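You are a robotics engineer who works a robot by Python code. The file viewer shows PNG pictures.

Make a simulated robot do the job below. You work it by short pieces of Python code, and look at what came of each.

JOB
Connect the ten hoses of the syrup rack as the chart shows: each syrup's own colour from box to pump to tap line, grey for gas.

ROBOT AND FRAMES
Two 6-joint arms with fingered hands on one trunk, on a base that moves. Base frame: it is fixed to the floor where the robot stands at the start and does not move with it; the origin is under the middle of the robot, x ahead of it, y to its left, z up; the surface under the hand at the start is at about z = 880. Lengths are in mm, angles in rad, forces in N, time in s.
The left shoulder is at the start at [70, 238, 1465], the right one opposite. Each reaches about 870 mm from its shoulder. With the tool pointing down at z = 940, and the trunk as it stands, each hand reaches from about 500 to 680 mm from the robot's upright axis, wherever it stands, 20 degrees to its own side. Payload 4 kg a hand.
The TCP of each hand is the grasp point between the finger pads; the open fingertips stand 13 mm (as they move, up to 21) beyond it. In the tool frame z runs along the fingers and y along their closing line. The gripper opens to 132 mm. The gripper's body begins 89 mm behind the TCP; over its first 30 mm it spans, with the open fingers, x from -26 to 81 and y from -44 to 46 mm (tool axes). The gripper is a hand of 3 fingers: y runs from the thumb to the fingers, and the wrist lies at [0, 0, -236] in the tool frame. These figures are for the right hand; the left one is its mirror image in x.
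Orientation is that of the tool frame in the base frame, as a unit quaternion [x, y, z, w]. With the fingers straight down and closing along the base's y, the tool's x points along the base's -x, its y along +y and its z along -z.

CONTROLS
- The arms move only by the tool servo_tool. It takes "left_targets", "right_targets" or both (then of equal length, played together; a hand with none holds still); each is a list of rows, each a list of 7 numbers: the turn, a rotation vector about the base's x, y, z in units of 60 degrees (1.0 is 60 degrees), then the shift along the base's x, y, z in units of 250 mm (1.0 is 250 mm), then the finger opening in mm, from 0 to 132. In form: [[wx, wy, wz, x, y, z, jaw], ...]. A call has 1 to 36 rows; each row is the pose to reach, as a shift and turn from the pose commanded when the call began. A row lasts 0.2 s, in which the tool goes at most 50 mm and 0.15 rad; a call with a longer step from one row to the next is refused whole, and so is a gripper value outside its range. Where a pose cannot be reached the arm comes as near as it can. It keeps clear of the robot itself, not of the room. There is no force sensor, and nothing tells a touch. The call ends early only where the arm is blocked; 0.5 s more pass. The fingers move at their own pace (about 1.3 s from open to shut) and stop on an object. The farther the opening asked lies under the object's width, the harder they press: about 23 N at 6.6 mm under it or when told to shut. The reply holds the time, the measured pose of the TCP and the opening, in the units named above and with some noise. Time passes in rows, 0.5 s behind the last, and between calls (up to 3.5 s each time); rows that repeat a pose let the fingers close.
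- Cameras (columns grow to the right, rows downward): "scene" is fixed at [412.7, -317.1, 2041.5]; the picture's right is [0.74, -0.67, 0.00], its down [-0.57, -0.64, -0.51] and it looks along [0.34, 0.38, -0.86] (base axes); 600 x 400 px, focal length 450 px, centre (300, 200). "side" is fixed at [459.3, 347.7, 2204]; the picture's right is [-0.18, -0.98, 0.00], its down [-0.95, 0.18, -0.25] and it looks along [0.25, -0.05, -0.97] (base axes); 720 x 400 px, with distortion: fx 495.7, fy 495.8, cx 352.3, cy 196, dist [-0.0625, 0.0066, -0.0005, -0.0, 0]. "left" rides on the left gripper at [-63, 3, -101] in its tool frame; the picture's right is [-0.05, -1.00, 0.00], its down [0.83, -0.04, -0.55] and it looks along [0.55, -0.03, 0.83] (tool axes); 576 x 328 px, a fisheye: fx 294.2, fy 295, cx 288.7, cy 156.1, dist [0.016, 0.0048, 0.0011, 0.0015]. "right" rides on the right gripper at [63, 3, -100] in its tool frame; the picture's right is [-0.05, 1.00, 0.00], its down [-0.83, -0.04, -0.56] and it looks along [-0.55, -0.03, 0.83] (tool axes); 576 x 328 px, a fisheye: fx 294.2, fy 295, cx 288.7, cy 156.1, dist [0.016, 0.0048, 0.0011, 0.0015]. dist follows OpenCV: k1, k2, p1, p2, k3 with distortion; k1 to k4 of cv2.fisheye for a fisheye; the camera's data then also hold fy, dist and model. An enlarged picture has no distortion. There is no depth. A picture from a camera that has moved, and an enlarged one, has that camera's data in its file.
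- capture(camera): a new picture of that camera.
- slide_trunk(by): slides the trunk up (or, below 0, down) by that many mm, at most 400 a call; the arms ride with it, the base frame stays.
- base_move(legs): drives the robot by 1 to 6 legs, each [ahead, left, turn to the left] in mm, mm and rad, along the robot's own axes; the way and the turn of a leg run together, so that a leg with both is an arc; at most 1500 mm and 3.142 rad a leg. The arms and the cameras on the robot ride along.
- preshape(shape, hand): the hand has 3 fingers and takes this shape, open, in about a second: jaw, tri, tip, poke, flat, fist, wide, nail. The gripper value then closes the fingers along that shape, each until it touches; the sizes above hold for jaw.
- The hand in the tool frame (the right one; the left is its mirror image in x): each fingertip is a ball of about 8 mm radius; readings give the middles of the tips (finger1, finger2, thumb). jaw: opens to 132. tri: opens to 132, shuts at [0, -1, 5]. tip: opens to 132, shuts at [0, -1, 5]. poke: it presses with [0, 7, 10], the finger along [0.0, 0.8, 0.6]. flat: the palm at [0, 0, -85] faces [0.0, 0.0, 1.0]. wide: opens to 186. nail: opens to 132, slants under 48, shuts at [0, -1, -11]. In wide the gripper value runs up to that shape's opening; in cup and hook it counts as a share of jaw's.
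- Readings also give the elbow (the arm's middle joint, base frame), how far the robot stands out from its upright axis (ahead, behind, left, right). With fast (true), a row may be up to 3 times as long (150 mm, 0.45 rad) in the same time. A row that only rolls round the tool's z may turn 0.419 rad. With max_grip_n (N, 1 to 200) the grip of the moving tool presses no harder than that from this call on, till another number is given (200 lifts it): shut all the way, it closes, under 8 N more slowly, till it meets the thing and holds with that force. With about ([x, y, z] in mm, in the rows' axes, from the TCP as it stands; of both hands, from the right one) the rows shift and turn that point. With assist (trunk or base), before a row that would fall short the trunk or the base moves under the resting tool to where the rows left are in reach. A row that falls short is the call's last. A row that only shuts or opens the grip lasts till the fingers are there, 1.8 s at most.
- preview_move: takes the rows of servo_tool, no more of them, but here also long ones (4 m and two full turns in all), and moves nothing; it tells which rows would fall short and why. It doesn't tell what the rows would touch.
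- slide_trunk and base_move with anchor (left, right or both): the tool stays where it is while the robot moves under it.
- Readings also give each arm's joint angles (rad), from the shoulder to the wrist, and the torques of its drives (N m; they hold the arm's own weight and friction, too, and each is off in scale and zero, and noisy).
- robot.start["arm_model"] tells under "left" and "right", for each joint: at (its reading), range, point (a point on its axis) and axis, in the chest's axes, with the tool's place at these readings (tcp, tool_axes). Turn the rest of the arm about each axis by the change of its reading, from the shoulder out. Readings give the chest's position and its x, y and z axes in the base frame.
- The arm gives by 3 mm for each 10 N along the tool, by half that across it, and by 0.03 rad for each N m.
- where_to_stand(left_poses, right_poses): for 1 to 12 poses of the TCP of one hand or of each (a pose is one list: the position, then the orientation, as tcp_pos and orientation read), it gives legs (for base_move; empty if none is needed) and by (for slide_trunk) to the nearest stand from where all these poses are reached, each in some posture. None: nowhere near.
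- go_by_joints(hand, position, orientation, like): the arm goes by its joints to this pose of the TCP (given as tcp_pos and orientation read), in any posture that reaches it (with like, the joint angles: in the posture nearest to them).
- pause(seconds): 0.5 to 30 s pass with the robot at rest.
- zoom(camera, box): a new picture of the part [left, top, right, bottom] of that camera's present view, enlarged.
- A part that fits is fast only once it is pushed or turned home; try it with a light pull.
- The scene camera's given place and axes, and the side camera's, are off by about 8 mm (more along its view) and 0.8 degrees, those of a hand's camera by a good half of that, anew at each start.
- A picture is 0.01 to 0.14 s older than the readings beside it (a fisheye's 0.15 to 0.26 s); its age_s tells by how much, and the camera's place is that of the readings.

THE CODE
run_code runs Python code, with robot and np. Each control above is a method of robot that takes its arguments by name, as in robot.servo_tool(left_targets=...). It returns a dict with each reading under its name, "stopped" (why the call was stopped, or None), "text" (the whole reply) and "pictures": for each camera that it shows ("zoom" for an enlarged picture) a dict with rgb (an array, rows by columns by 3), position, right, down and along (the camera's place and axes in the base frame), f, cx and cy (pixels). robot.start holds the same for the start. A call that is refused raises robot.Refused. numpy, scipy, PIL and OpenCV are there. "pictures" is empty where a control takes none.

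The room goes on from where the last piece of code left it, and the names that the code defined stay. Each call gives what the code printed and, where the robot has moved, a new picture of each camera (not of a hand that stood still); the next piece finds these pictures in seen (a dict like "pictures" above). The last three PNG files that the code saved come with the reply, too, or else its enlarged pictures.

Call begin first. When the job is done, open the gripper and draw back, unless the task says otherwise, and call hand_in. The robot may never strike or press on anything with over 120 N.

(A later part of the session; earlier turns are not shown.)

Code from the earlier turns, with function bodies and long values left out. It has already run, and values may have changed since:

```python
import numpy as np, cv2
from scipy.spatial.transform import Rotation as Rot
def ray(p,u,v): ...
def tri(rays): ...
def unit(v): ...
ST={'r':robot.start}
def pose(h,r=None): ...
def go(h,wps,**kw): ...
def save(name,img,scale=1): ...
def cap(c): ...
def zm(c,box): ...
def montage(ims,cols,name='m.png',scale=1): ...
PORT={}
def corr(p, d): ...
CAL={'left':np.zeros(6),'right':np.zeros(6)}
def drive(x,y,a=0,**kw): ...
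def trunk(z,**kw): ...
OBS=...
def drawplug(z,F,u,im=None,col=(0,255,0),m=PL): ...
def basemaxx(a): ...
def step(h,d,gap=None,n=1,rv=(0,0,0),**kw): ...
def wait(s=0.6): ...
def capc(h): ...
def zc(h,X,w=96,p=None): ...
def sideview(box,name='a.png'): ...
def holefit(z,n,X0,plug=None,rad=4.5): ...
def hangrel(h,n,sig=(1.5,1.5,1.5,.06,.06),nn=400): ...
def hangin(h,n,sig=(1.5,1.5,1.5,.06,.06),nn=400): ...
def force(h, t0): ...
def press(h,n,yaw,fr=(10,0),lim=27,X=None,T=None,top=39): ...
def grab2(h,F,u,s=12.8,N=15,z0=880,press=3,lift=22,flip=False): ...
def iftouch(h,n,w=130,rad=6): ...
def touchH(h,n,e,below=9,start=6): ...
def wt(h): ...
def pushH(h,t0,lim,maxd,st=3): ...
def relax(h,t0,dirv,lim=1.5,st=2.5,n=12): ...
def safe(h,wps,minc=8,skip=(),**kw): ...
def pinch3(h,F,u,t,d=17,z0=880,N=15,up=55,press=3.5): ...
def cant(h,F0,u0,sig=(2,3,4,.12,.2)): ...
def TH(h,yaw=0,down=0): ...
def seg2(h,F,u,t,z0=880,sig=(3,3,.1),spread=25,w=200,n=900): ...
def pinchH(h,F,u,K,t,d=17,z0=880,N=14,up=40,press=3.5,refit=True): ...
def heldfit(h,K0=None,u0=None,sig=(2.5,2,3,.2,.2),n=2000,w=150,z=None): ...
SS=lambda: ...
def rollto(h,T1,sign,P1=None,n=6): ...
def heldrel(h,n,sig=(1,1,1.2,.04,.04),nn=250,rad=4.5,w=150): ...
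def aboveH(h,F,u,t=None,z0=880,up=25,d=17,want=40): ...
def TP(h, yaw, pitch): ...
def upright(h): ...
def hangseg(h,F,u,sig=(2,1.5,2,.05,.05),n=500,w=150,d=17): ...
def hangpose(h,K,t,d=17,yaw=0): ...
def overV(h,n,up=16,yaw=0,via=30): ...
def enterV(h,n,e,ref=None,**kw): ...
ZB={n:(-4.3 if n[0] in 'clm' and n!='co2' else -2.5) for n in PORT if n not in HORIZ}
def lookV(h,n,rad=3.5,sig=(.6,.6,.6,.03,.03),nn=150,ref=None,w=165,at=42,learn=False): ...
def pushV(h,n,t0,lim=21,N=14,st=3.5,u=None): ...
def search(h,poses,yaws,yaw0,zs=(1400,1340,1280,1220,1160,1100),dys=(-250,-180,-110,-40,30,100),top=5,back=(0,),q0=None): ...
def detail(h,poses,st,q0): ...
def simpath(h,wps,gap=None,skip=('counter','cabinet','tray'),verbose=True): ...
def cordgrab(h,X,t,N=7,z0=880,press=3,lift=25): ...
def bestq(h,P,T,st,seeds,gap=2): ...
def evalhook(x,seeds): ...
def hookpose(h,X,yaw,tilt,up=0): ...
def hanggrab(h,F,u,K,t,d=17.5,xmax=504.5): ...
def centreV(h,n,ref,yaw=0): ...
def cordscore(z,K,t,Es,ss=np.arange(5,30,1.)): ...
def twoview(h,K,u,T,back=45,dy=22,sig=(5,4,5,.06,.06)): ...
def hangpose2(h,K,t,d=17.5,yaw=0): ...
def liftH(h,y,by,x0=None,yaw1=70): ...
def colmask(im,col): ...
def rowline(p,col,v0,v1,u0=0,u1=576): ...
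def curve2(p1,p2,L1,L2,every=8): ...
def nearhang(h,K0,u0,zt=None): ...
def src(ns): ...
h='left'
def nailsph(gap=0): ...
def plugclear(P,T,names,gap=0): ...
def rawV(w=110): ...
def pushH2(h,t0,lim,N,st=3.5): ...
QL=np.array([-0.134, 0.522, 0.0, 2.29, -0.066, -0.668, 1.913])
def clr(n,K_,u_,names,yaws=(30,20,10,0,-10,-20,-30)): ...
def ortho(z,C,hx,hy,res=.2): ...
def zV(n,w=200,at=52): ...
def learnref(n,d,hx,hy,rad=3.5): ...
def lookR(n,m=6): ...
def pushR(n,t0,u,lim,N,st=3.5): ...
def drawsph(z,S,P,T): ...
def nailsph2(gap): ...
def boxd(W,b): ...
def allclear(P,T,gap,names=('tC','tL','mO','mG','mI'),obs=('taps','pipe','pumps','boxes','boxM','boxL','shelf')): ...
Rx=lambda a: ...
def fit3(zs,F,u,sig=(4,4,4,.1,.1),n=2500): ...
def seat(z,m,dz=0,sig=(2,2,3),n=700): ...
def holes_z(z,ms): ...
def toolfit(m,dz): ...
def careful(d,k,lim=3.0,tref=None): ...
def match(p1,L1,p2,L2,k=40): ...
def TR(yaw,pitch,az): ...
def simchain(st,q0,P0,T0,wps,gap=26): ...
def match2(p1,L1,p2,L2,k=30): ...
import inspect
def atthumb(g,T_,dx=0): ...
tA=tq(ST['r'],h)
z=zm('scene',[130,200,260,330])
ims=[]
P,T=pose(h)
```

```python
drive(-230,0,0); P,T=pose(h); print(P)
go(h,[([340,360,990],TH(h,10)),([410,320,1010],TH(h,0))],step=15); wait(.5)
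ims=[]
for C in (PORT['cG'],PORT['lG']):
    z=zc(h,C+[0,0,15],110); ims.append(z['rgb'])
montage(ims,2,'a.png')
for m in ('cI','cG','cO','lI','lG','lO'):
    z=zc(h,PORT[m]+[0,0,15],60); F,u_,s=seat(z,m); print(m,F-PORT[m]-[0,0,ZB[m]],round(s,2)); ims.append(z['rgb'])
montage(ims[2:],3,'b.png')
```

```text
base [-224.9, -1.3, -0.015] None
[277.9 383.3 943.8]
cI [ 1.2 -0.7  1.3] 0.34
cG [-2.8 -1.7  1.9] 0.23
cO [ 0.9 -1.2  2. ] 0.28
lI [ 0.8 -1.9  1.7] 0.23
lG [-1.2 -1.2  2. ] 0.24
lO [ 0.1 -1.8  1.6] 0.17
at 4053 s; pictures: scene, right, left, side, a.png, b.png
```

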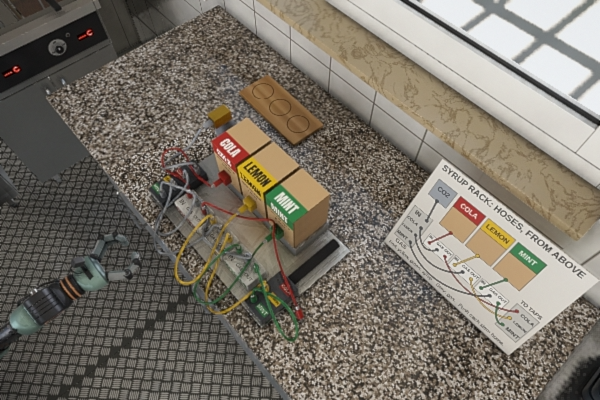

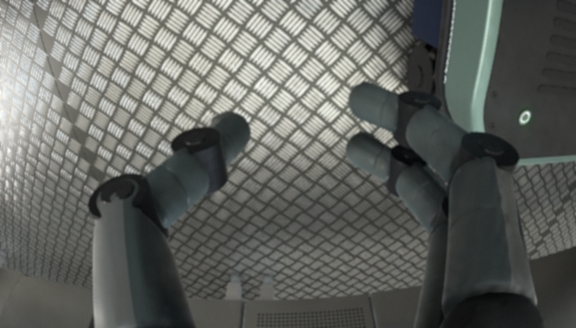

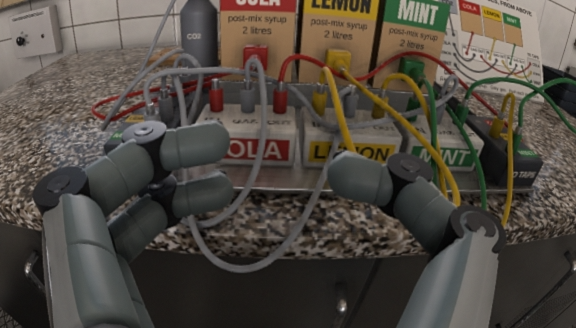

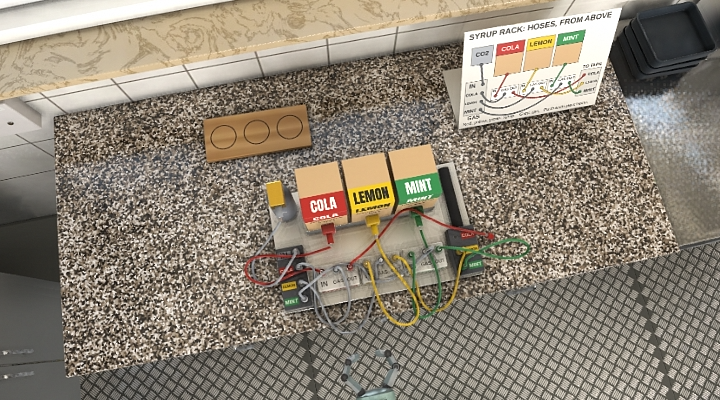

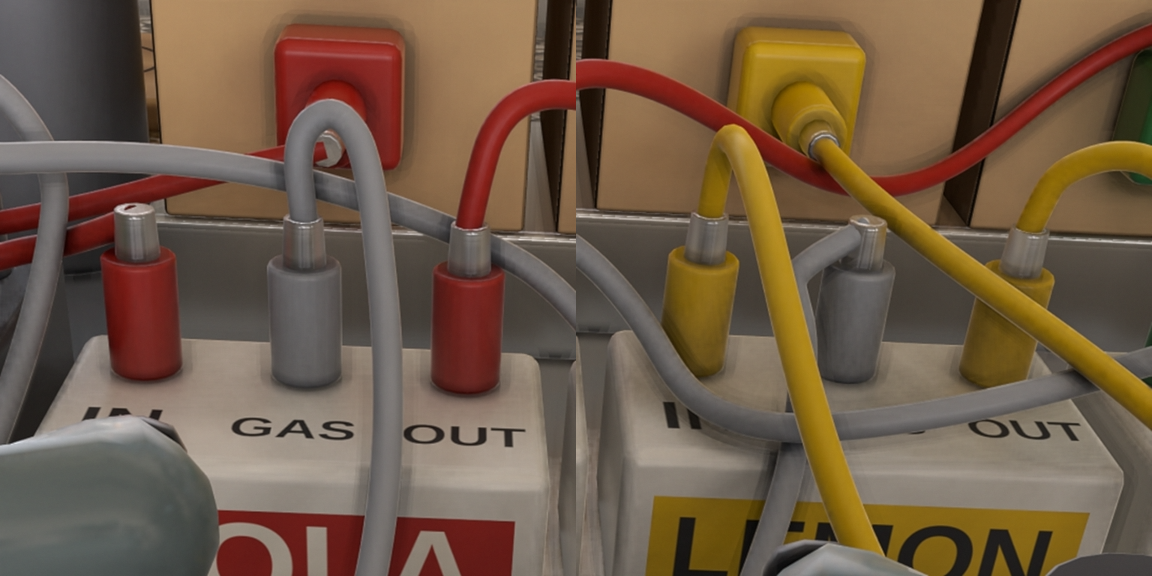

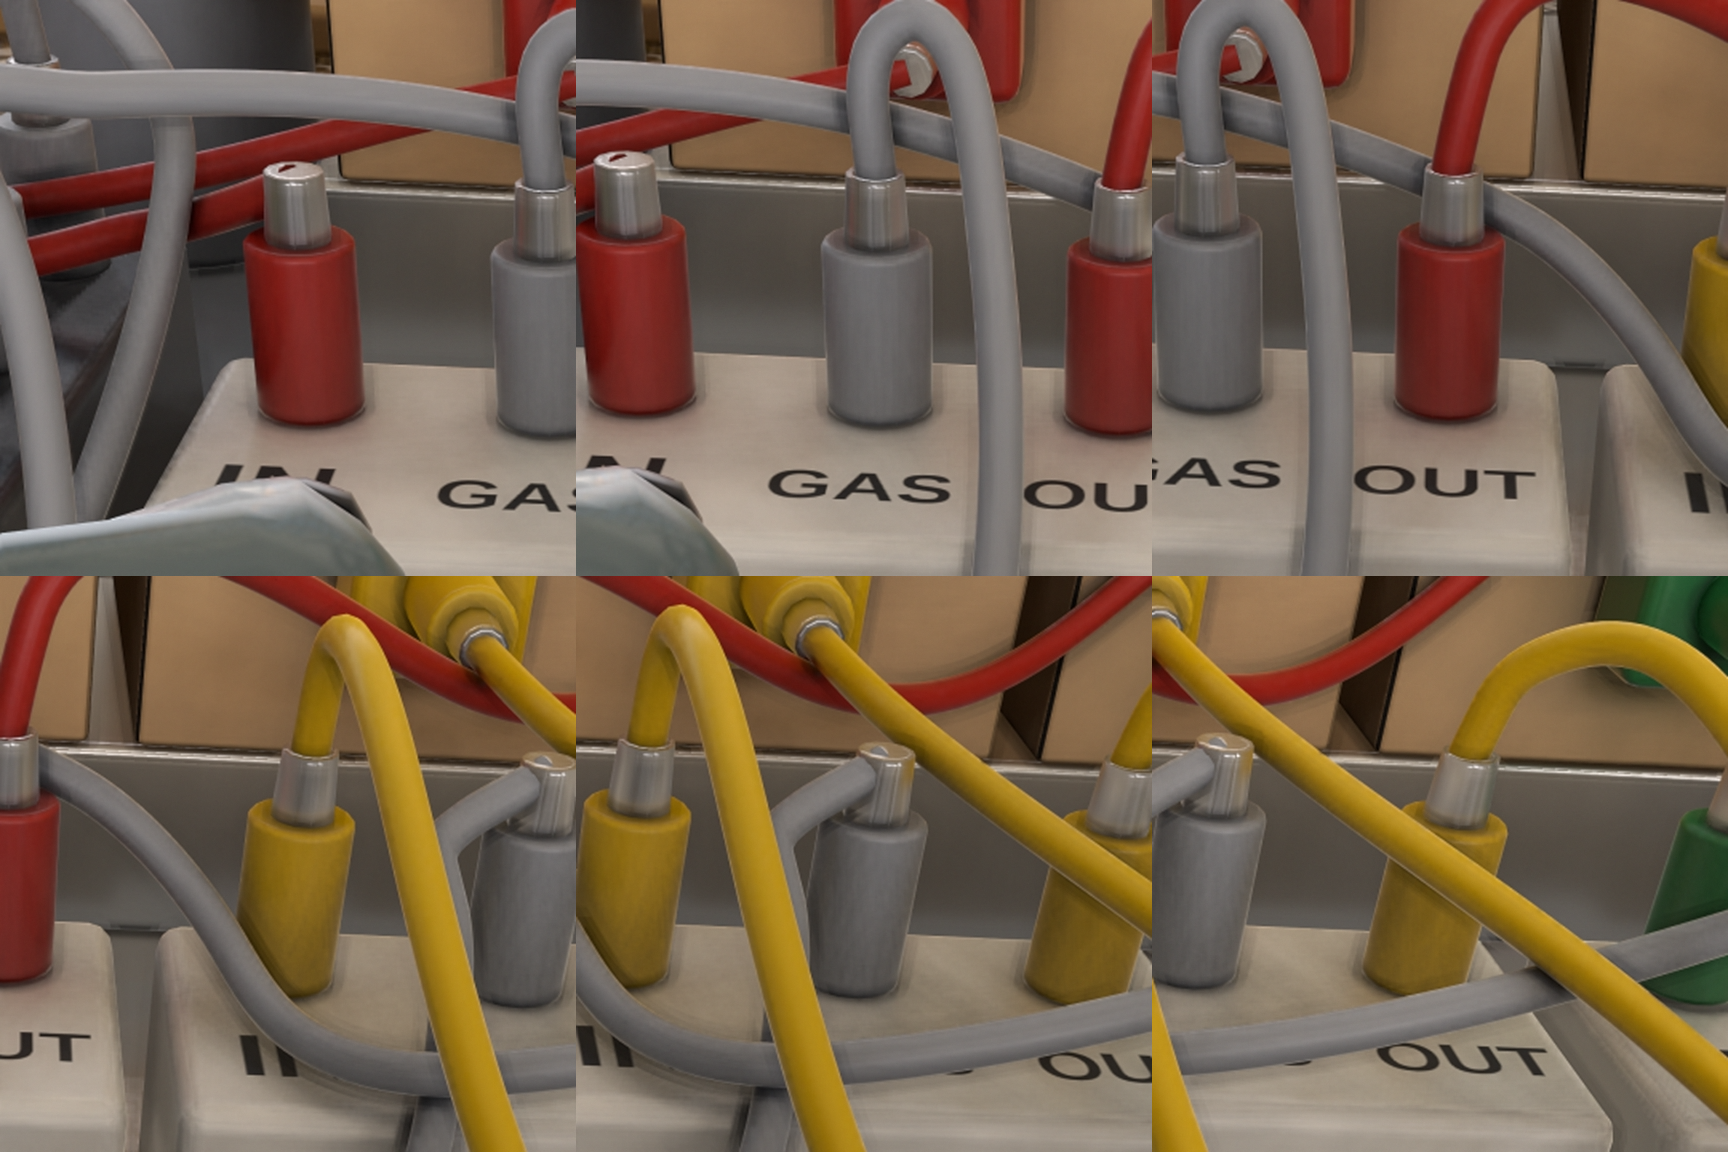

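```python
za=corr(zm('side',[440,205,560,272]),CAL['side']) if False else None
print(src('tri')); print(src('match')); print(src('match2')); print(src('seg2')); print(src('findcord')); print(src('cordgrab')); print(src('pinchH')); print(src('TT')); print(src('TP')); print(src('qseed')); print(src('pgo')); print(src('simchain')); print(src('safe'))
p1=sideview([430,195,550,275],'a.png')
z=zm('scene',[240,255,330,345]); print(type(z),list(z.keys())[:12]); save('b.png',z['rgb'])
```

```text
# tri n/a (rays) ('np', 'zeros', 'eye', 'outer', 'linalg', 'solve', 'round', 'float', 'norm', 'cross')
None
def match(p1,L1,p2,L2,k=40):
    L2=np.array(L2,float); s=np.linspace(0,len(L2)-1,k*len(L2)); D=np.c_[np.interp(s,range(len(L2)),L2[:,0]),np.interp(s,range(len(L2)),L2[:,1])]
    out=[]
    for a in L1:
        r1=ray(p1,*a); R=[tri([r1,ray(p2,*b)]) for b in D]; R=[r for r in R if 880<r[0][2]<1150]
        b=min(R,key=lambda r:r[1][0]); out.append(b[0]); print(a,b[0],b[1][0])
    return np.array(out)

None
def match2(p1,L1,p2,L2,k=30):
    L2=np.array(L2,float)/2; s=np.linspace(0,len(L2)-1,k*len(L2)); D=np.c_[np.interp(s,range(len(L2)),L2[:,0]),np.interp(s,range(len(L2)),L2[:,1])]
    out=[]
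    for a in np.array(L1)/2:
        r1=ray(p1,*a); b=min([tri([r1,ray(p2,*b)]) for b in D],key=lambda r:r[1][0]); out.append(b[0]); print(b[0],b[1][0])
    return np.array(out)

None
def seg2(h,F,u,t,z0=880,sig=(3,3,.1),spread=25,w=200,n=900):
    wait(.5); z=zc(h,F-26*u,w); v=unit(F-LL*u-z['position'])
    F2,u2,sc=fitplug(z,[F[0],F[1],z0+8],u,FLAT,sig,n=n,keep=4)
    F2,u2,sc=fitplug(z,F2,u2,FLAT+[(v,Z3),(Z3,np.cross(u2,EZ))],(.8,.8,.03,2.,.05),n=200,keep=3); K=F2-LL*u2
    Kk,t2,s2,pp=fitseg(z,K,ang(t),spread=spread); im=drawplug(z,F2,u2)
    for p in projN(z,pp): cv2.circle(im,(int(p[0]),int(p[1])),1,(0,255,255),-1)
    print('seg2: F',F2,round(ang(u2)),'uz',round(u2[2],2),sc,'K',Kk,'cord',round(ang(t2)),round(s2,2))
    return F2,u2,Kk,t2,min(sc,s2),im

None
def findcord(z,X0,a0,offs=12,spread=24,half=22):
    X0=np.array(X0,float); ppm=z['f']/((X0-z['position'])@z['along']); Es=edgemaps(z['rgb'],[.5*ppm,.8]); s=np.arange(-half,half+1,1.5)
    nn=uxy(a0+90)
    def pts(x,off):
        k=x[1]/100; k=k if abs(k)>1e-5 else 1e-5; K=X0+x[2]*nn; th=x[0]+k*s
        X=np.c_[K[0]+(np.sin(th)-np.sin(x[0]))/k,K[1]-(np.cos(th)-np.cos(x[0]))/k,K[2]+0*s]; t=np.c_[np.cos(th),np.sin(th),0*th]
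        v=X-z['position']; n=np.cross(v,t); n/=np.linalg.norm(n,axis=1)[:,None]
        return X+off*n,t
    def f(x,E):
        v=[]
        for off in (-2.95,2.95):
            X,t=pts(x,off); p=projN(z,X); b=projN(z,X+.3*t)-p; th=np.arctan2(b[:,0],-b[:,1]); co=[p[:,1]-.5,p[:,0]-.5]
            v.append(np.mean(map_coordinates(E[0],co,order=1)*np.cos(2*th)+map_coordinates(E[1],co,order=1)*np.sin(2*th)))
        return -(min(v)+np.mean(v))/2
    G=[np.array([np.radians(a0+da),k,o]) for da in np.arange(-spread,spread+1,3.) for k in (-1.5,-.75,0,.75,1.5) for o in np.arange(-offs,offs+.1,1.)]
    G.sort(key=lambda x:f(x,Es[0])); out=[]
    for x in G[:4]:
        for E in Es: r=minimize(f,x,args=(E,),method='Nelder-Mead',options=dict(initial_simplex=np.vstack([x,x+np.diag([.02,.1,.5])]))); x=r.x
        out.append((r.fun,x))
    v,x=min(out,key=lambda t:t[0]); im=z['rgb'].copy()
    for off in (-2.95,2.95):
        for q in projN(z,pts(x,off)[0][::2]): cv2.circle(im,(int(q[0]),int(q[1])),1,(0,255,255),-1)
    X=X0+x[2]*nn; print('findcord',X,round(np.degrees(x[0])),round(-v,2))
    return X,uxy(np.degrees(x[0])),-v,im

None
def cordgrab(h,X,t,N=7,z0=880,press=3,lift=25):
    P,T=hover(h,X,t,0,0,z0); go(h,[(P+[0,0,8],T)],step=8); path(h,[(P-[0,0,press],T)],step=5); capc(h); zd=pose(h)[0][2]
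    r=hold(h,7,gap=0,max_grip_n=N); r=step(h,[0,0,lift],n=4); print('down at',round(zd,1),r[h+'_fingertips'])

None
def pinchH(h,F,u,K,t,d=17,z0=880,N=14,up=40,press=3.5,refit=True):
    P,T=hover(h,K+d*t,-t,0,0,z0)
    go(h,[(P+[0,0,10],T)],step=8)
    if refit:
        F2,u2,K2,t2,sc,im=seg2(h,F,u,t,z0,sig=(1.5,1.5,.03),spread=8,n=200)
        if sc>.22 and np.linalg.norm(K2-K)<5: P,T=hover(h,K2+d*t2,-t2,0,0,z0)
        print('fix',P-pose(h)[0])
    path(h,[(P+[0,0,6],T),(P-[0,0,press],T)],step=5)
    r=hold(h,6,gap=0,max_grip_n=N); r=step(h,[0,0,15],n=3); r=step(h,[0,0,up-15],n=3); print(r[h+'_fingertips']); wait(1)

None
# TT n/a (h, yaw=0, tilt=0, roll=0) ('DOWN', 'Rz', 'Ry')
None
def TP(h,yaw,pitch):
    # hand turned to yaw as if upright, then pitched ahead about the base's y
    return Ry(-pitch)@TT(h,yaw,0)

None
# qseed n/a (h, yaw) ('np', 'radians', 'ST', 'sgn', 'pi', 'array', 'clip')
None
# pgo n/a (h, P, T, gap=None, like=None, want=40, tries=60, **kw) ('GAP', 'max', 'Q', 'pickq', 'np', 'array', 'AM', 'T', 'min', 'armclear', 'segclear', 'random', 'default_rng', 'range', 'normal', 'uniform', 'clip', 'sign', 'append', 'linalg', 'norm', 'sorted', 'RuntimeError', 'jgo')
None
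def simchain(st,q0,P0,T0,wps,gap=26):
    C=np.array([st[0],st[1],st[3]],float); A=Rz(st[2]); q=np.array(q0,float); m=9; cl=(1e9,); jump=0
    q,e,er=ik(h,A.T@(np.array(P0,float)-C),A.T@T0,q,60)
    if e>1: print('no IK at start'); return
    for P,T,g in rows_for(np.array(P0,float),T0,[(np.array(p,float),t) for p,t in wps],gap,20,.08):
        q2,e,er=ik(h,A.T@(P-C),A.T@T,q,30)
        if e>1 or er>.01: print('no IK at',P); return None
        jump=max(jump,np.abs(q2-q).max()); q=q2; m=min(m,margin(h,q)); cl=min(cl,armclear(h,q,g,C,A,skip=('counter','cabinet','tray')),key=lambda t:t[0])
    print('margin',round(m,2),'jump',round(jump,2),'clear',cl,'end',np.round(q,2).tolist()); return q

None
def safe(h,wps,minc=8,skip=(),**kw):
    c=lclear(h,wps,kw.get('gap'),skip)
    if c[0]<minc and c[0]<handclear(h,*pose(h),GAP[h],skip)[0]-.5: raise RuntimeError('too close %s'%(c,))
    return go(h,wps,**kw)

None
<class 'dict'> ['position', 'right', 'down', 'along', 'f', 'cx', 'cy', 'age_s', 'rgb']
at 4053 s; pictures: a.png, b.png
```

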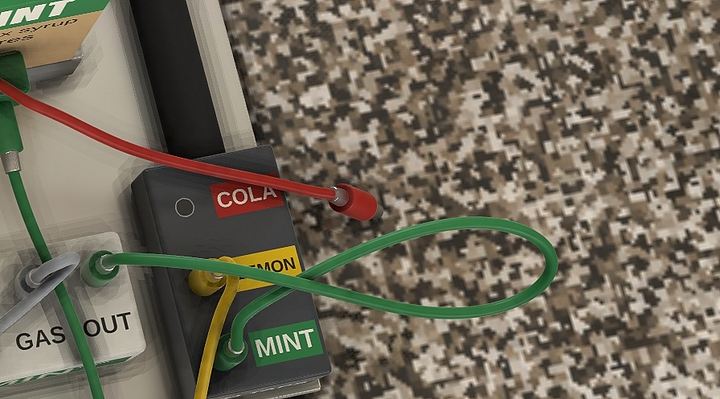

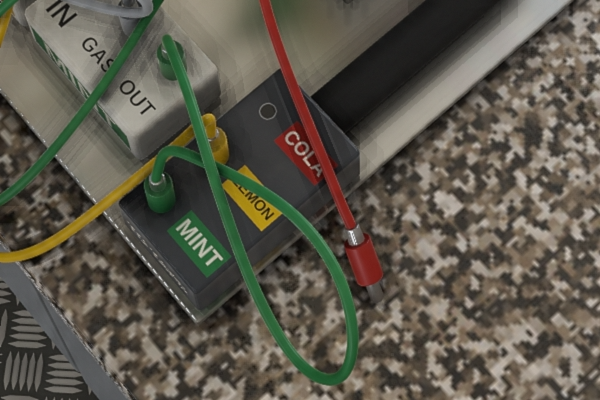

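```python
print(type(p1), CAL.keys() if hasattr(CAL,'keys') else CAL)
ps=p1; pc=corr(z,CAL['scene'])
for nm,a,b in [('K',(333,195),(353,226)),('bodyend',(372,210),(371,280)),('tip',(384,215),(378,303)),('tC',(184,207),(268,111)),('tMtop',(236,347),(158,176))]:
    print(nm,tri([ray(ps,*a),ray(pc,*b)]))
print('red'); RC=match(ps,[(300,187),(250,178),(200,168),(150,155),(100,137),(50,112),(5,90)],pc,[(353,226),(335,185),(315,145),(295,95),(275,45),(265,0)])
print('green'); GL=match(ps,[(150,259),(230,270),(320,287),(400,307),(470,312),(530,295),(551,265)],pc,[(172,45),(195,110),(215,185),(240,270),(275,340),(310,376),(335,378),(350,355)])
GL2=match(ps,[(520,232),(470,222),(400,237),(330,266),(270,297),(242,322)],pc,[(350,355),(352,320),(335,265),(295,212),(240,178),(190,155),(165,158)])
print(OBS)
```

```text
<class 'dict'> dict_keys(['left', 'right', 'side', 'scene'])
K (array([634.7, -46.4, 928.7]), [0.83, 0.83])
bodyend (array([625.9, -71.7, 907.9]), [1.21, 1.21])
tip (array([623.2, -81.5, 895.2]), [0.79, 0.79])
tC (array([641.2,  35.5, 936.2]), [0.19, 0.19])
tMtop (array([562.9,  35. , 969.6]), [1.23, 1.23])
red
(300, 187) [640.5 -28.  935.5] 0.02
(250, 178) [646.4   4.2 961.3] 0.01
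(200, 168) [654.5  31.8 973.9] 0.03
(150, 155) [664.3  58.  983.9] 0.02
(100, 137) [678.2  78.3 969.3] 2.5
(50, 112) [696.1  93.5 928.6] 10.07
(5, 90) [712.8 108.2 890.5] 17.19
green
(150, 259) [610.   74.4 999.6] 0.04
(230, 270) [ 596.4   38.3 1006.9] 0.03
(320, 287) [ 578.8   -0.4 1017.9] 0.07
(400, 307) [ 562.6  -39.6 1008.5] 0.02
(470, 312) [ 553.7  -72.8 1009.3] 0.0
(530, 295) [ 557.5 -110.6  992.9] 0.03
(551, 265) [ 568.8 -118.5 1010.3] 0.02
(520, 232) [ 586.3 -103.  1022.9] 0.02
(470, 222) [ 593.8  -73.7 1040.3] 0.0
(400, 237) [ 593.5  -39.7 1035.7] 0.0
(330, 266) [ 587.9   -7.7 1018.5] 0.0
(270, 297) [ 580.    20.9 1002.8] 0.02
(242, 322) [571.9  33.7 987.4] 0.02
{'counter': ([474, -600, 835], [1230, 1100, 880]), 'handles': ([455, -600, 350], [500, 1100, 790]), 'tray': ([525, -12, 880], [862, 500, 885]), 'pumps': ([570, 70, 880], [628, 412, 935]), 'gas': ([535, 433, 880], [698, 494, 931]), 'taps': ([539, -14, 880], [662, 48, 931]), 'pipe': ([660, 0, 880], [845, 30, 915]), 'boxes': ([722, 70, 880], [855, 414, 1084]), 'boxC': ([702, 343, 955], [725, 372, 985]), 'boxL': ([703, 227, 955], [725, 256, 985]), 'boxM': ([704, 111, 955], [725, 140, 985]), 'shelf': ([712, 62, 880], [860, 420, 940]), 'co2': ([767, 437, 880], [820, 489, 1098]), 'chart1': ([945, -475, 880], [1160, -55, 950]), 'chart2': ([985, -475, 880], [1160, -55, 1020]), 'chart3': ([1025, -475, 880], [1160, -55, 1090]), 'chart4': ([1062, -475, 880], [1160, -55, 1160]), 'wall': ([1220, -2000, 0], [1500, 2000, 3000]), 'sill': ([1135, -450, 1105], [1300, 1000, 1170]), 'board': ([975, 350, 880], [1125, 670, 900]), 'cabinet': ([497, -600, 0], [1230, 1100, 880])}
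at 4053 s; pictures: none, as the robot has not moved
```

```python
GLP=np.array([(613,89,975),(610,74,995),(596,38,1002),(579,0,1010),(563,-40,1005),(554,-73,1004),(556,-100,1000),(569,-116,1008),(586,-103,1020),(594,-74,1032),(593,-40,1030),(588,-8,1014),(580,21,998),(570,33,984),(561,32,968)],float)
def dense(L,k=8): 
    s=np.linspace(0,len(L)-1,k*len(L)); return np.c_[[np.interp(s,range(len(L)),L[:,i]) for i in range(3)]].T
GD=dense(GLP)
S0=nailsph2(0); print(S0[-6:].round(0).tolist(), len(S0))
def loopclear(P,T,gap,G=None):
    G=GD if G is None else G
    S=nailsph2(gap); ex=np.array([[0,0,-135,40],[0,0,-170,36],[0,0,-205,42],[0,0,-240,48],[-63,3,-104,20],[-40,3,-115,15]],float); S=np.vstack([S,ex]); W=P+S[:,:3]@T.T
    D=np.linalg.norm(W[:,None]-G[None],axis=2)-S[:,3:4]-3; i,j=np.unravel_index(D.argmin(),D.shape); return round(float(D.min()),1),S[i,:3].round(0).tolist(),G[j].round(0).tolist()
for yaw in (60,70,80,90,100,110,120):
    T=TH(h,yaw)
    for Kx in (16,10):
        P=PORT['tC']+[0,0,-16+ZB['tC']]-T@(np.array([Kx,-8,-13.])+[52,0,0])
        print(yaw,Kx,P,allclear(P,T,0,names=('tL','tM','mO')),loopclear(P,T,0))
Kr=np.array([634.7,-46.4,924]); tr=unit(np.array([.22,.78,.58]))
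def pinchT(t,phi):
    x=-t; z0=unit(np.array([0,0,-1.])-x*(-x[2])*1); z0=unit(np.array([0,0,-1.])-(np.array([0,0,-1.])@x)*x); T=np.c_[x,np.cross(z0,x),z0]
    return Rot.from_rotvec(t*np.radians(phi)).as_matrix()@T
for phi in (-40,-30,-20,-10,0,10,20,30,40):
    T=pinchT(tr,phi); P=Kr+16*tr-T@np.array([0,0,-11.3]); print(phi,T[:,2].round(2).tolist(),P,allclear(P,T,22,names=('tL','tM'),obs=('taps','pipe','counter','tray')),loopclear(P,T,22))
```

```text
[[-0.0, 20.0, -112.0, 29.0], [-0.0, -20.0, -112.0, 29.0], [-63.0, 3.0, -105.0, 23.0], [-45.0, 0.0, -125.0, 18.0], [36.0, 0.0, -130.0, 11.0], [0.0, 0.0, -236.0, 45.0]] 41
60 16 [640.2  47.8 980.9] {'tL': 1.0, 'tM': 0.2, 'mO': 28.7, 'taps': 25.9, 'pipe': 54.9, 'pumps': 31.2, 'boxes': 72.9, 'boxM': 89.5, 'boxL': 191.3, 'shelf': 71.1} (-21.1, [-0.0, 0.0, -150.0], [555.0, -87.0, 1002.0])
60 10 [640.2  47.8 974.9] {'tL': -0.3, 'tM': -1.1, 'mO': 27.1, 'taps': 19.9, 'pipe': 48.9, 'pumps': 26.5, 'boxes': 72.9, 'boxM': 89.5, 'boxL': 191.3, 'shelf': 68.2} (-16.0, [-0.0, 0.0, -190.0], [556.0, -100.0, 1000.0])
70 16 [637.6  47.5 980.9] {'tL': -5.0, 'tM': 3.6, 'mO': 33.4, 'taps': 25.9, 'pipe': 54.0, 'pumps': 35.5, 'boxes': 68.5, 'boxM': 88.2, 'boxL': 193.2, 'shelf': 67.2} (-16.7, [-0.0, 0.0, -190.0], [568.0, -115.0, 1008.0])
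70 10 [637.6  47.5 974.9] {'tL': -7.3, 'tM': 2.5, 'mO': 31.9, 'taps': 19.9, 'pipe': 48.1, 'pumps': 31.1, 'boxes': 68.5, 'boxM': 88.2, 'boxL': 193.2, 'shelf': 64.3} (-16.8, [-63.0, 3.0, -105.0], [593.0, -52.0, 1031.0])
80 16 [635.   46.8 980.9] {'tL': -8.5, 'tM': 12.4, 'mO': 37.9, 'taps': 25.9, 'pipe': 53.2, 'pumps': 38.7, 'boxes': 64.0, 'boxM': 85.8, 'boxL': 192.9, 'shelf': 63.5} (-5.3, [-12.0, 48.0, -45.0], [582.0, 14.0, 1002.0])
80 10 [635.   46.8 974.9] {'tL': -14.0, 'tM': 11.7, 'mO': 36.5, 'taps': 19.9, 'pipe': 47.2, 'pumps': 34.6, 'boxes': 64.0, 'boxM': 85.8, 'boxL': 192.9, 'shelf': 60.4} (-4.5, [-63.0, 3.0, -105.0], [593.0, -56.0, 1031.0])
90 16 [632.7  45.6 980.9] {'tL': -5.8, 'tM': 21.8, 'mO': 41.4, 'taps': 25.9, 'pipe': 52.9, 'pumps': 41.0, 'boxes': 60.0, 'boxM': 82.2, 'boxL': 191.3, 'shelf': 60.1} (-0.6, [-12.0, 48.0, -45.0], [584.0, 7.0, 1006.0])
90 10 [632.7  45.6 974.9] {'tL': -8.2, 'tM': 20.7, 'mO': 40.1, 'taps': 19.9, 'pipe': 46.9, 'pumps': 37.1, 'boxes': 60.0, 'boxM': 82.2, 'boxL': 191.3, 'shelf': 56.8} (4.3, [-12.0, 41.0, -32.0], [581.0, 18.0, 1000.0])
100 16 [630.5  44.  980.9] {'tL': -0.9, 'tM': 29.6, 'mO': 44.1, 'taps': 25.9, 'pipe': 52.9, 'pumps': 42.8, 'boxes': 55.4, 'boxM': 77.7, 'boxL': 188.9, 'shelf': 56.6} (4.5, [-12.0, 41.0, -32.0], [584.0, 7.0, 1006.0])
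100 10 [630.5  44.  974.9] {'tL': -2.4, 'tM': 28.2, 'mO': 42.9, 'taps': 19.9, 'pipe': 46.9, 'pumps': 39.1, 'boxes': 55.4, 'boxM': 77.7, 'boxL': 188.9, 'shelf': 53.2} (8.8, [-12.0, 41.0, -32.0], [583.0, 11.0, 1004.0])
110 16 [628.7  42.1 980.9] {'tL': 4.5, 'tM': 34.5, 'mO': 46.5, 'taps': 26.0, 'pipe': 52.9, 'pumps': 44.7, 'boxes': 48.5, 'boxM': 73.4, 'boxL': 184.4, 'shelf': 51.4} (9.7, [-12.0, 41.0, -32.0], [586.0, 1.0, 1009.0])
110 10 [628.7  42.1 974.9] {'tL': 3.4, 'tM': 33.0, 'mO': 45.3, 'taps': 20.0, 'pipe': 46.9, 'pumps': 41.0, 'boxes': 48.5, 'boxM': 73.4, 'boxL': 184.4, 'shelf': 47.8} (13.7, [-12.0, 32.0, -20.0], [590.0, 25.0, 1005.0])
120 16 [627.2  39.8 980.9] {'tL': 8.9, 'tM': 40.6, 'mO': 47.7, 'taps': 27.0, 'pipe': 52.0, 'pumps': 46.5, 'boxes': 39.8, 'boxM': 69.7, 'boxL': 180.0, 'shelf': 44.8} (15.5, [-12.0, 41.0, -32.0], [587.0, -3.0, 1011.0])
120 10 [627.2  39.8 974.9] {'tL': 8.0, 'tM': 38.9, 'mO': 46.6, 'taps': 21.2, 'pipe': 46.9, 'pumps': 43.0, 'boxes': 39.8, 'boxM': 69.7, 'boxL': 180.0, 'shelf': 40.7} (18.7, [-12.0, 32.0, -20.0], [588.0, 20.0, 1006.0])
-40 [0.74, 0.25, -0.62] [646.6 -31.  926.3] {'tL': 17.2, 'tM': 20.4, 'taps': -10.0, 'pipe': 28.9, 'counter': 20.4, 'tray': 17.4} (-32.0, [0.0, 0.0, -135.0], [556.0, -67.0, 1004.0])
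-30 [0.62, 0.35, -0.7] [645.2 -29.9 925.4] {'tL': 21.0, 'tM': 24.6, 'taps': -10.0, 'pipe': 31.8, 'counter': 25.9, 'tray': 23.6} (-24.5, [0.0, 0.0, -135.0], [554.0, -75.0, 1004.0])
-20 [0.48, 0.43, -0.76] [643.6 -29.  924.7] {'tL': 24.3, 'tM': 30.4, 'taps': -6.0, 'pipe': 34.6, 'counter': 31.1, 'tray': 30.3} (-32.0, [0.0, 0.0, -135.0], [590.0, -89.0, 1026.0])
-10 [0.32, 0.5, -0.8] [641.9 -28.2 924.3] {'tL': 28.3, 'tM': 38.3, 'taps': -1.7, 'pipe': 36.8, 'counter': 35.1, 'tray': 35.9} (-30.1, [0.0, 0.0, -135.0], [590.0, -89.0, 1026.0])
0 [0.16, 0.56, -0.81] [640.  -27.5 924.1] {'tL': 32.5, 'tM': 45.2, 'taps': 2.3, 'pipe': 34.0, 'counter': 38.1, 'tray': 40.4} (-14.8, [-0.0, 20.0, -112.0], [591.0, -86.0, 1027.0])
10 [-0.01, 0.6, -0.8] [638.1 -27.1 924.3] {'tL': 37.0, 'tM': 50.1, 'taps': 5.6, 'pipe': 31.1, 'counter': 40.5, 'tray': 42.8} (-0.7, [-0.0, 20.0, -112.0], [591.0, -86.0, 1027.0])
20 [-0.18, 0.62, -0.76] [636.2 -26.9 924.7] {'tL': 40.8, 'tM': 55.5, 'taps': 8.6, 'pipe': 28.3, 'counter': 36.5, 'tray': 38.6} (16.7, [-0.0, 20.0, -112.0], [591.0, -86.0, 1027.0])
30 [-0.34, 0.62, -0.7] [634.3 -26.9 925.4] {'tL': 44.6, 'tM': 61.7, 'taps': 9.7, 'pipe': 24.7, 'counter': 31.0, 'tray': 33.3} (27.1, [-12.0, 47.0, -65.0], [594.0, -60.0, 1031.0])
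40 [-0.5, 0.6, -0.62] [632.6 -27.1 926.3] {'tL': 47.8, 'tM': 67.7, 'taps': 6.9, 'pipe': 20.8, 'counter': 25.4, 'tray': 26.5} (30.6, [-12.0, 54.0, -45.0], [593.0, -52.0, 1031.0])
at 4053 s; pictures: none, as the robot has not moved
```

```python
print([np.round(j['range'],2).tolist() for j in robot.start['arm_model']['left']['joints']] if 'joints' in robot.start['arm_model']['left'] else robot.start['arm_model']['left'])
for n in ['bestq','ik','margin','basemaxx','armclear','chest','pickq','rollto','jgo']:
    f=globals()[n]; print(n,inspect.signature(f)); 
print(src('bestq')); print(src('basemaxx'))
print(ST['r']['stands out'],ST['r']['chest position'],ST.get('trunk'),QL)
print([ (a,basemaxx(np.radians(a)),basemaxx(a)) for a in (-30,-15,0,15,30,45)])
```

```text
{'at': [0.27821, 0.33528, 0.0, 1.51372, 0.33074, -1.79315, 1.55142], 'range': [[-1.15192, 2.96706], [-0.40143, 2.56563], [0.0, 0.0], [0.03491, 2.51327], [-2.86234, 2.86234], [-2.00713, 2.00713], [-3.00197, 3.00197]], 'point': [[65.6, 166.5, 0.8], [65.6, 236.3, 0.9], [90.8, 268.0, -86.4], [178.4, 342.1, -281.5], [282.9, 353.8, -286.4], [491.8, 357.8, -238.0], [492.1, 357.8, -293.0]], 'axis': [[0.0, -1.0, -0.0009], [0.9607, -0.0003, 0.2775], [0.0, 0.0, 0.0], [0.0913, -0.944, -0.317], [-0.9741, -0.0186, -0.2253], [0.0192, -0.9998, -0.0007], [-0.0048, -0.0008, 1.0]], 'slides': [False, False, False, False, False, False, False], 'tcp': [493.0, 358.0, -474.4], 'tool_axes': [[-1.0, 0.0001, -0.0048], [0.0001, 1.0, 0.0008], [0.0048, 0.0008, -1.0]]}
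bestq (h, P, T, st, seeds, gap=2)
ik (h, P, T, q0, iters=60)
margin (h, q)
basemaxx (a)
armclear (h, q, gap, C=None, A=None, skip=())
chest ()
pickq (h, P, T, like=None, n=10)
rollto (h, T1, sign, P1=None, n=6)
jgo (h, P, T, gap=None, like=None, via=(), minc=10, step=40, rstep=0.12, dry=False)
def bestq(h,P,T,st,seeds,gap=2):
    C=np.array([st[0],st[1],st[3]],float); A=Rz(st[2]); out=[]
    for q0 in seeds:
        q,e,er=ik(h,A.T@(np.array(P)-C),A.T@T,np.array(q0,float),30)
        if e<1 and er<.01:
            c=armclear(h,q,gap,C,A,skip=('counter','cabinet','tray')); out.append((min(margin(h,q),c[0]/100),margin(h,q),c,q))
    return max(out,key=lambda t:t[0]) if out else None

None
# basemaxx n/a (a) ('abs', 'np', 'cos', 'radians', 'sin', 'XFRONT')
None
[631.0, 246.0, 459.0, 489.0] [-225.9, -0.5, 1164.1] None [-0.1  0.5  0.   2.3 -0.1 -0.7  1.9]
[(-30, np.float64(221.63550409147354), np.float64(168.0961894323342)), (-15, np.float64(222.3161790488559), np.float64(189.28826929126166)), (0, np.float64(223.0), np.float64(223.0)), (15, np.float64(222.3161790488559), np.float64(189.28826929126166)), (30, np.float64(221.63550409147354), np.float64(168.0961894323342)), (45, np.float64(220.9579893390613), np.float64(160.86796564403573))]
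at 4053 s; pictures: none, as the robot has not moved
```

```python
import time,itertools
Tp=pinchT(tr,20); Pp=Kr+16*tr-Tp@np.array([0,0,-11.3])
def insP(yaw,up=0,Kx=16):
    T=TH(h,yaw); return PORT['tC']+[0,0,-16+ZB['tC']+up]-T@(np.array([Kx,-8,-13.])+[52,0,0]),T
seeds=[QL,[.3,.3,0,1.5,1.5,-1.5,0],[.3,.3,0,1.5,-1.5,1.5,0],[.3,.3,0,1.5,1.5,1.5,0],[.3,.3,0,1.5,-1.5,-1.5,2.5],[.3,.3,0,1.5,-1.5,-1.5,-2.5],[.3,.3,0,1.5,1.5,1.5,2.5],[.3,.3,0,1.5,1.5,1.5,-2.5]]
t_=time.time(); res=[]
Pi,Ti=insP(108)
for bx,by,a,tz in itertools.product((100,180),(-380,-480,-580),(0,20,40),(1250,1400,1490)):
    st=(bx,by,np.radians(a),tz); b=bestq(h,Pi,Ti,st,seeds[:6])
    if b: res.append((round(b[0],2),st,round(b[1],2),b[2],np.round(b[3],2).tolist()))
    if time.time()-t_>100: print('cut'); break
res.sort(key=lambda r:-r[0])
for r in res[:14]: print(r)
print(time.time()-t_)
```

```text
(np.float64(0.25), (100, -580, np.float64(0.0), 1250), np.float64(0.25), (26.4, 'taps', [12.0, 46.0, -38.0]), [0.77, 0.28, 0.0, 0.65, 1.78, 1.66, 0.13])
(np.float64(0.25), (180, -580, np.float64(0.3490658503988659), 1250), np.float64(0.25), (26.4, 'taps', [12.0, 46.0, -38.0]), [0.4, 0.35, 0.0, 1.22, 1.88, 1.76, -0.07])
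(np.float64(0.25), (180, -580, np.float64(0.6981317007977318), 1250), np.float64(0.25), (26.4, 'taps', [12.0, 46.0, -38.0]), [0.41, 0.34, 0.0, 1.21, 1.87, 1.75, -0.07])
(np.float64(0.24), (180, -580, np.float64(0.0), 1250), np.float64(0.24), (26.4, 'taps', [12.0, 46.0, -38.0]), [0.39, 0.36, 0.0, 1.23, 1.89, 1.76, -0.07])
(np.float64(0.23), (100, -580, np.float64(0.3490658503988659), 1250), np.float64(0.23), (26.4, 'taps', [12.0, 46.0, -38.0]), [0.78, 0.27, 0.0, 0.63, 1.78, 1.66, 0.14])
(np.float64(0.22), (180, -480, np.float64(0.0), 1400), np.float64(0.22), (26.4, 'taps', [12.0, 46.0, -38.0]), [0.51, 0.1, 0.0, 0.63, -1.38, -1.77, -2.71])
(np.float64(0.21), (100, -580, np.float64(0.6981317007977318), 1250), np.float64(0.21), (26.4, 'taps', [12.0, 46.0, -38.0]), [0.79, 0.26, 0.0, 0.61, 1.77, 1.66, 0.14])
(np.float64(0.21), (180, -480, np.float64(0.3490658503988659), 1400), np.float64(0.21), (26.4, 'taps', [12.0, 46.0, -38.0]), [0.52, 0.1, 0.0, 0.61, -1.38, -1.77, -2.7])
(np.float64(0.2), (100, -480, np.float64(0.0), 1250), np.float64(0.2), (26.4, 'taps', [12.0, 46.0, -38.0]), [0.68, 0.11, 0.0, 0.85, 1.67, 1.81, 0.04])
(np.float64(0.2), (100, -480, np.float64(0.3490658503988659), 1250), np.float64(0.2), (26.4, 'taps', [12.0, 46.0, -38.0]), [0.68, 0.1, 0.0, 0.84, 1.66, 1.81, 0.04])
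(np.float64(0.2), (100, -480, np.float64(0.6981317007977318), 1250), np.float64(0.2), (26.4, 'taps', [12.0, 46.0, -38.0]), [0.69, 0.1, 0.0, 0.83, 1.66, 1.81, 0.05])
(np.float64(0.2), (180, -480, np.float64(0.6981317007977318), 1400), np.float64(0.2), (26.4, 'taps', [12.0, 46.0, -38.0]), [0.53, 0.09, 0.0, 0.6, -1.39, -1.77, -2.7])
(np.float64(0.17), (180, -480, np.float64(0.6981317007977318), 1250), np.float64(0.17), (26.4, 'taps', [12.0, 46.0, -38.0]), [0.37, 0.13, 0.0, 1.34, 1.65, 1.84, -0.15])
(np.float64(0.16), (180, -480, np.float64(0.0), 1250), np.float64(0.16), (26.4, 'taps', [12.0, 46.0, -38.0]), [0.36, 0.15, 0.0, 1.35, 1.67, 1.85, -0.15])
6.221867799758911
at 4053 s; pictures: none, as the robot has not moved
```

```python
t_=time.time(); res=[]
for bx,by,a,tz in itertools.product((100,160,200),(-480,-540,-600,-660),(-30,-15,0,15,30),(1100,1180,1250,1320)):
    if bx>basemaxx(a)-15: continue
    st=(bx,by,a,tz); b=bestq(h,Pi,Ti,st,[[.5,.3,0,1.1,1.8,1.7,0]])
    if b:
        b2=bestq(h,Pp,Tp,st,[b[3]],22)
        res.append((round(min(b[1],b2[1] if b2 else -1),2),st,round(b[1],2),np.round(b[3],2).tolist(),np.round(b2[3],2).tolist() if b2 else None))
res.sort(key=lambda r:-r[0])
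for r in res[:12]: print(r)
print('heading 0')
for r in [r for r in res if r[1][2]==0][:8]: print(r)
print(time.time()-t_)
```

```text
(np.float64(0.17), (160, -660, 15, 1180), np.float64(0.26), [0.91, 0.14, 0.0, 0.66, 1.66, 1.51, -0.0], [0.89, 0.2, 0.0, 1.09, 2.55, 1.83, -0.78])
(np.float64(0.16), (160, -600, 15, 1250), np.float64(0.16), [0.85, 0.04, 0.0, 0.56, 1.6, 1.59, 0.16], [0.74, 0.09, 0.0, 1.15, 2.49, 1.8, -0.67])
(np.float64(0.13), (100, -600, 0, 1250), np.float64(0.16), [0.81, 0.3, 0.0, 0.56, 1.79, 1.62, 0.17], [0.68, 0.41, 0.0, 1.15, 2.74, 1.86, -0.55])
(np.float64(0.09), (160, -540, 0, 1320), np.float64(0.27), [0.49, 0.23, 0.0, 0.91, 1.8, 1.74, 0.16], [0.38, 0.34, 0.0, 1.43, 2.73, 1.92, -0.44])
(np.float64(0.08), (100, -660, 0, 1180), np.float64(0.26), [0.86, 0.42, 0.0, 0.66, 1.84, 1.55, 0.01], [0.82, 0.53, 0.0, 1.08, 2.78, 1.87, -0.68])
(np.float64(0.08), (160, -600, 15, 1180), np.float64(0.17), [0.79, 0.05, 0.0, 0.88, 1.6, 1.59, -0.1], [0.82, 0.09, 0.0, 1.24, 2.45, 1.93, -0.78])
(np.float64(0.06), (160, -540, 15, 1250), np.float64(0.06), [0.74, -0.06, 0.0, 0.75, 1.54, 1.66, 0.08], [0.68, -0.04, 0.0, 1.25, 2.37, 1.87, -0.66])
(np.float64(0.06), (160, -660, 15, 1100), np.float64(0.28), [0.92, 0.16, 0.0, 0.89, 1.68, 1.52, -0.24], [1.01, 0.21, 0.0, 1.12, 2.51, 1.95, -0.89])
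(np.float64(0.05), (100, -540, 0, 1250), np.float64(0.28), [0.72, 0.21, 0.0, 0.76, 1.75, 1.73, 0.08], [0.65, 0.3, 0.0, 1.26, 2.64, 1.96, -0.54])
(np.float64(0.03), (160, -480, 0, 1320), np.float64(0.19), [0.46, 0.12, 0.0, 0.99, 1.71, 1.82, 0.13], [0.37, 0.19, 0.0, 1.5, 2.58, 1.97, -0.44])
(np.float64(0.02), (100, -540, 15, 1100), np.float64(0.04), [1.05, -0.08, 0.0, 0.65, 1.52, 1.69, -0.13], [1.09, -0.06, 0.0, 0.98, 2.33, 1.98, -0.74])
(np.float64(0.02), (100, -660, 0, 1100), np.float64(0.42), [0.87, 0.46, 0.0, 0.88, 1.87, 1.59, -0.23], [0.95, 0.54, 0.0, 1.12, 2.72, 1.99, -0.8])
heading 0
(np.float64(0.13), (100, -600, 0, 1250), np.float64(0.16), [0.81, 0.3, 0.0, 0.56, 1.79, 1.62, 0.17], [0.68, 0.41, 0.0, 1.15, 2.74, 1.86, -0.55])
(np.float64(0.09), (160, -540, 0, 1320), np.float64(0.27), [0.49, 0.23, 0.0, 0.91, 1.8, 1.74, 0.16], [0.38, 0.34, 0.0, 1.43, 2.73, 1.92, -0.44])
(np.float64(0.08), (100, -660, 0, 1180), np.float64(0.26), [0.86, 0.42, 0.0, 0.66, 1.84, 1.55, 0.01], [0.82, 0.53, 0.0, 1.08, 2.78, 1.87, -0.68])
(np.float64(0.05), (100, -540, 0, 1250), np.float64(0.28), [0.72, 0.21, 0.0, 0.76, 1.75, 1.73, 0.08], [0.65, 0.3, 0.0, 1.26, 2.64, 1.96, -0.54])
(np.float64(0.03), (160, -480, 0, 1320), np.float64(0.19), [0.46, 0.12, 0.0, 0.99, 1.71, 1.82, 0.13], [0.37, 0.19, 0.0, 1.5, 2.58, 1.97, -0.44])
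(np.float64(0.02), (100, -660, 0, 1100), np.float64(0.42), [0.87, 0.46, 0.0, 0.88, 1.87, 1.59, -0.23], [0.95, 0.54, 0.0, 1.12, 2.72, 1.99, -0.8])
(np.float64(0.02), (200, -540, 0, 1320), np.float64(0.23), [0.32, 0.26, 0.0, 1.15, 1.83, 1.78, 0.09], [0.25, 0.39, 0.0, 1.61, 2.8, 1.98, -0.41])
(np.float64(0.01), (100, -600, 0, 1180), np.float64(0.34), [0.75, 0.34, 0.0, 0.88, 1.81, 1.67, -0.09], [0.76, 0.43, 0.0, 1.24, 2.71, 2.0, -0.66])
3.1481640338897705
at 4053 s; pictures: none, as the robot has not moved
```

```python
res=[]
for bx,by,a in itertools.product((100,130,160),(-560,-600,-640),(0,8,15)):
    bi=[]; bp=[]
    for tz in (1120,1160,1200,1240,1280,1320,1360,1400):
        st=(bx,by,a,tz); m=[]
        for up in (0,45):
            b=bestq(h,Pi+[0,0,up],Ti,st,[[.5,.3,0,1.1,1.8,1.7,0]]); m.append(b[1] if b else -1)
        bi.append((round(min(m),2),tz)); m=[]
        for up in (0,40):
            b=bestq(h,Pp-up*Tp[:,2],Tp,st,[[.7,.3,0,1.1,2.6,1.8,-.6]],22); m.append(b[1] if b else -1)
        bp.append((round(min(m),2),tz))
    res.append((min(max(bi)[0],max(bp)[0]),(bx,by,a),max(bi),max(bp)))
res.sort(key=lambda r:-r[0])
for r in res[:16]: print(r)
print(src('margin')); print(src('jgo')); print(pose('right'))
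```

```text
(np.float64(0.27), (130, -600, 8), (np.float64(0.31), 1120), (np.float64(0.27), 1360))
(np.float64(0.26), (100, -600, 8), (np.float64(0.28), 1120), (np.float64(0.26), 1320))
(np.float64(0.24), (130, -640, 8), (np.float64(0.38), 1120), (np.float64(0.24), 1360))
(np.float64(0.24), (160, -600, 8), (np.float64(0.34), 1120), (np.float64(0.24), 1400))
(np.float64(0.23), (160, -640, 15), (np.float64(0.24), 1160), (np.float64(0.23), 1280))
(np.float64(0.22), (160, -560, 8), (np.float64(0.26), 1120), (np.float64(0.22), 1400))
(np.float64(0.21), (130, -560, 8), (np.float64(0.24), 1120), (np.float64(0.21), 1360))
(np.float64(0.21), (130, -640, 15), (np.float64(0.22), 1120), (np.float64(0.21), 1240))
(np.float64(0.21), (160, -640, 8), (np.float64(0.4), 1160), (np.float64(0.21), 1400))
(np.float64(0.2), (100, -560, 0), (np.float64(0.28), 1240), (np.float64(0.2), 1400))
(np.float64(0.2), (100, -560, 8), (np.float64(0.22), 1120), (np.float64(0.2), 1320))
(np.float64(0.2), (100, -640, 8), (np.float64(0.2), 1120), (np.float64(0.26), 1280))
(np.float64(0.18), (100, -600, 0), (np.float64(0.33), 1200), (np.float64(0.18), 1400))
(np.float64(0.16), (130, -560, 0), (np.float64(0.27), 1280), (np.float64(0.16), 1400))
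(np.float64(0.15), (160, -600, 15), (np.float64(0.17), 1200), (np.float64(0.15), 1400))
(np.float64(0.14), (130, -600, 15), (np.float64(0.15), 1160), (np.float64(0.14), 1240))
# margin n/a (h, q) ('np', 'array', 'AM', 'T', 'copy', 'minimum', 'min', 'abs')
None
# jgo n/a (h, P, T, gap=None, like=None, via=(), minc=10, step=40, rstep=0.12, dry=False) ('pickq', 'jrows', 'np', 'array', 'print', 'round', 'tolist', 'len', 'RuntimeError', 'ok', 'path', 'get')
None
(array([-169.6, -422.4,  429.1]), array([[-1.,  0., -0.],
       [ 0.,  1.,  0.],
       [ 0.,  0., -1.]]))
at 4053 s; pictures: none, as the robot has not moved
```

```python
go(h,[([350,300,1020],TH(h,0))],step=20); trunk(1350); print(pose(h)[0])
drive(-225,-250,0); print(pose(h)[0])
go(h,[([300,-120,1200],TH(h,-50,15))],step=25); wait(.5); p=capc(h); save('a.png',p['rgb'],2)
save('b.png',cap('right')['rgb'],2)
```

```text
[ 349.8  299.7 1207. ]
base [-226.2, -251.0, -0.018] None
[ 352.2   46.7 1207.9]
at 4062 s; pictures: scene, right, left, side, a.png, b.png
```

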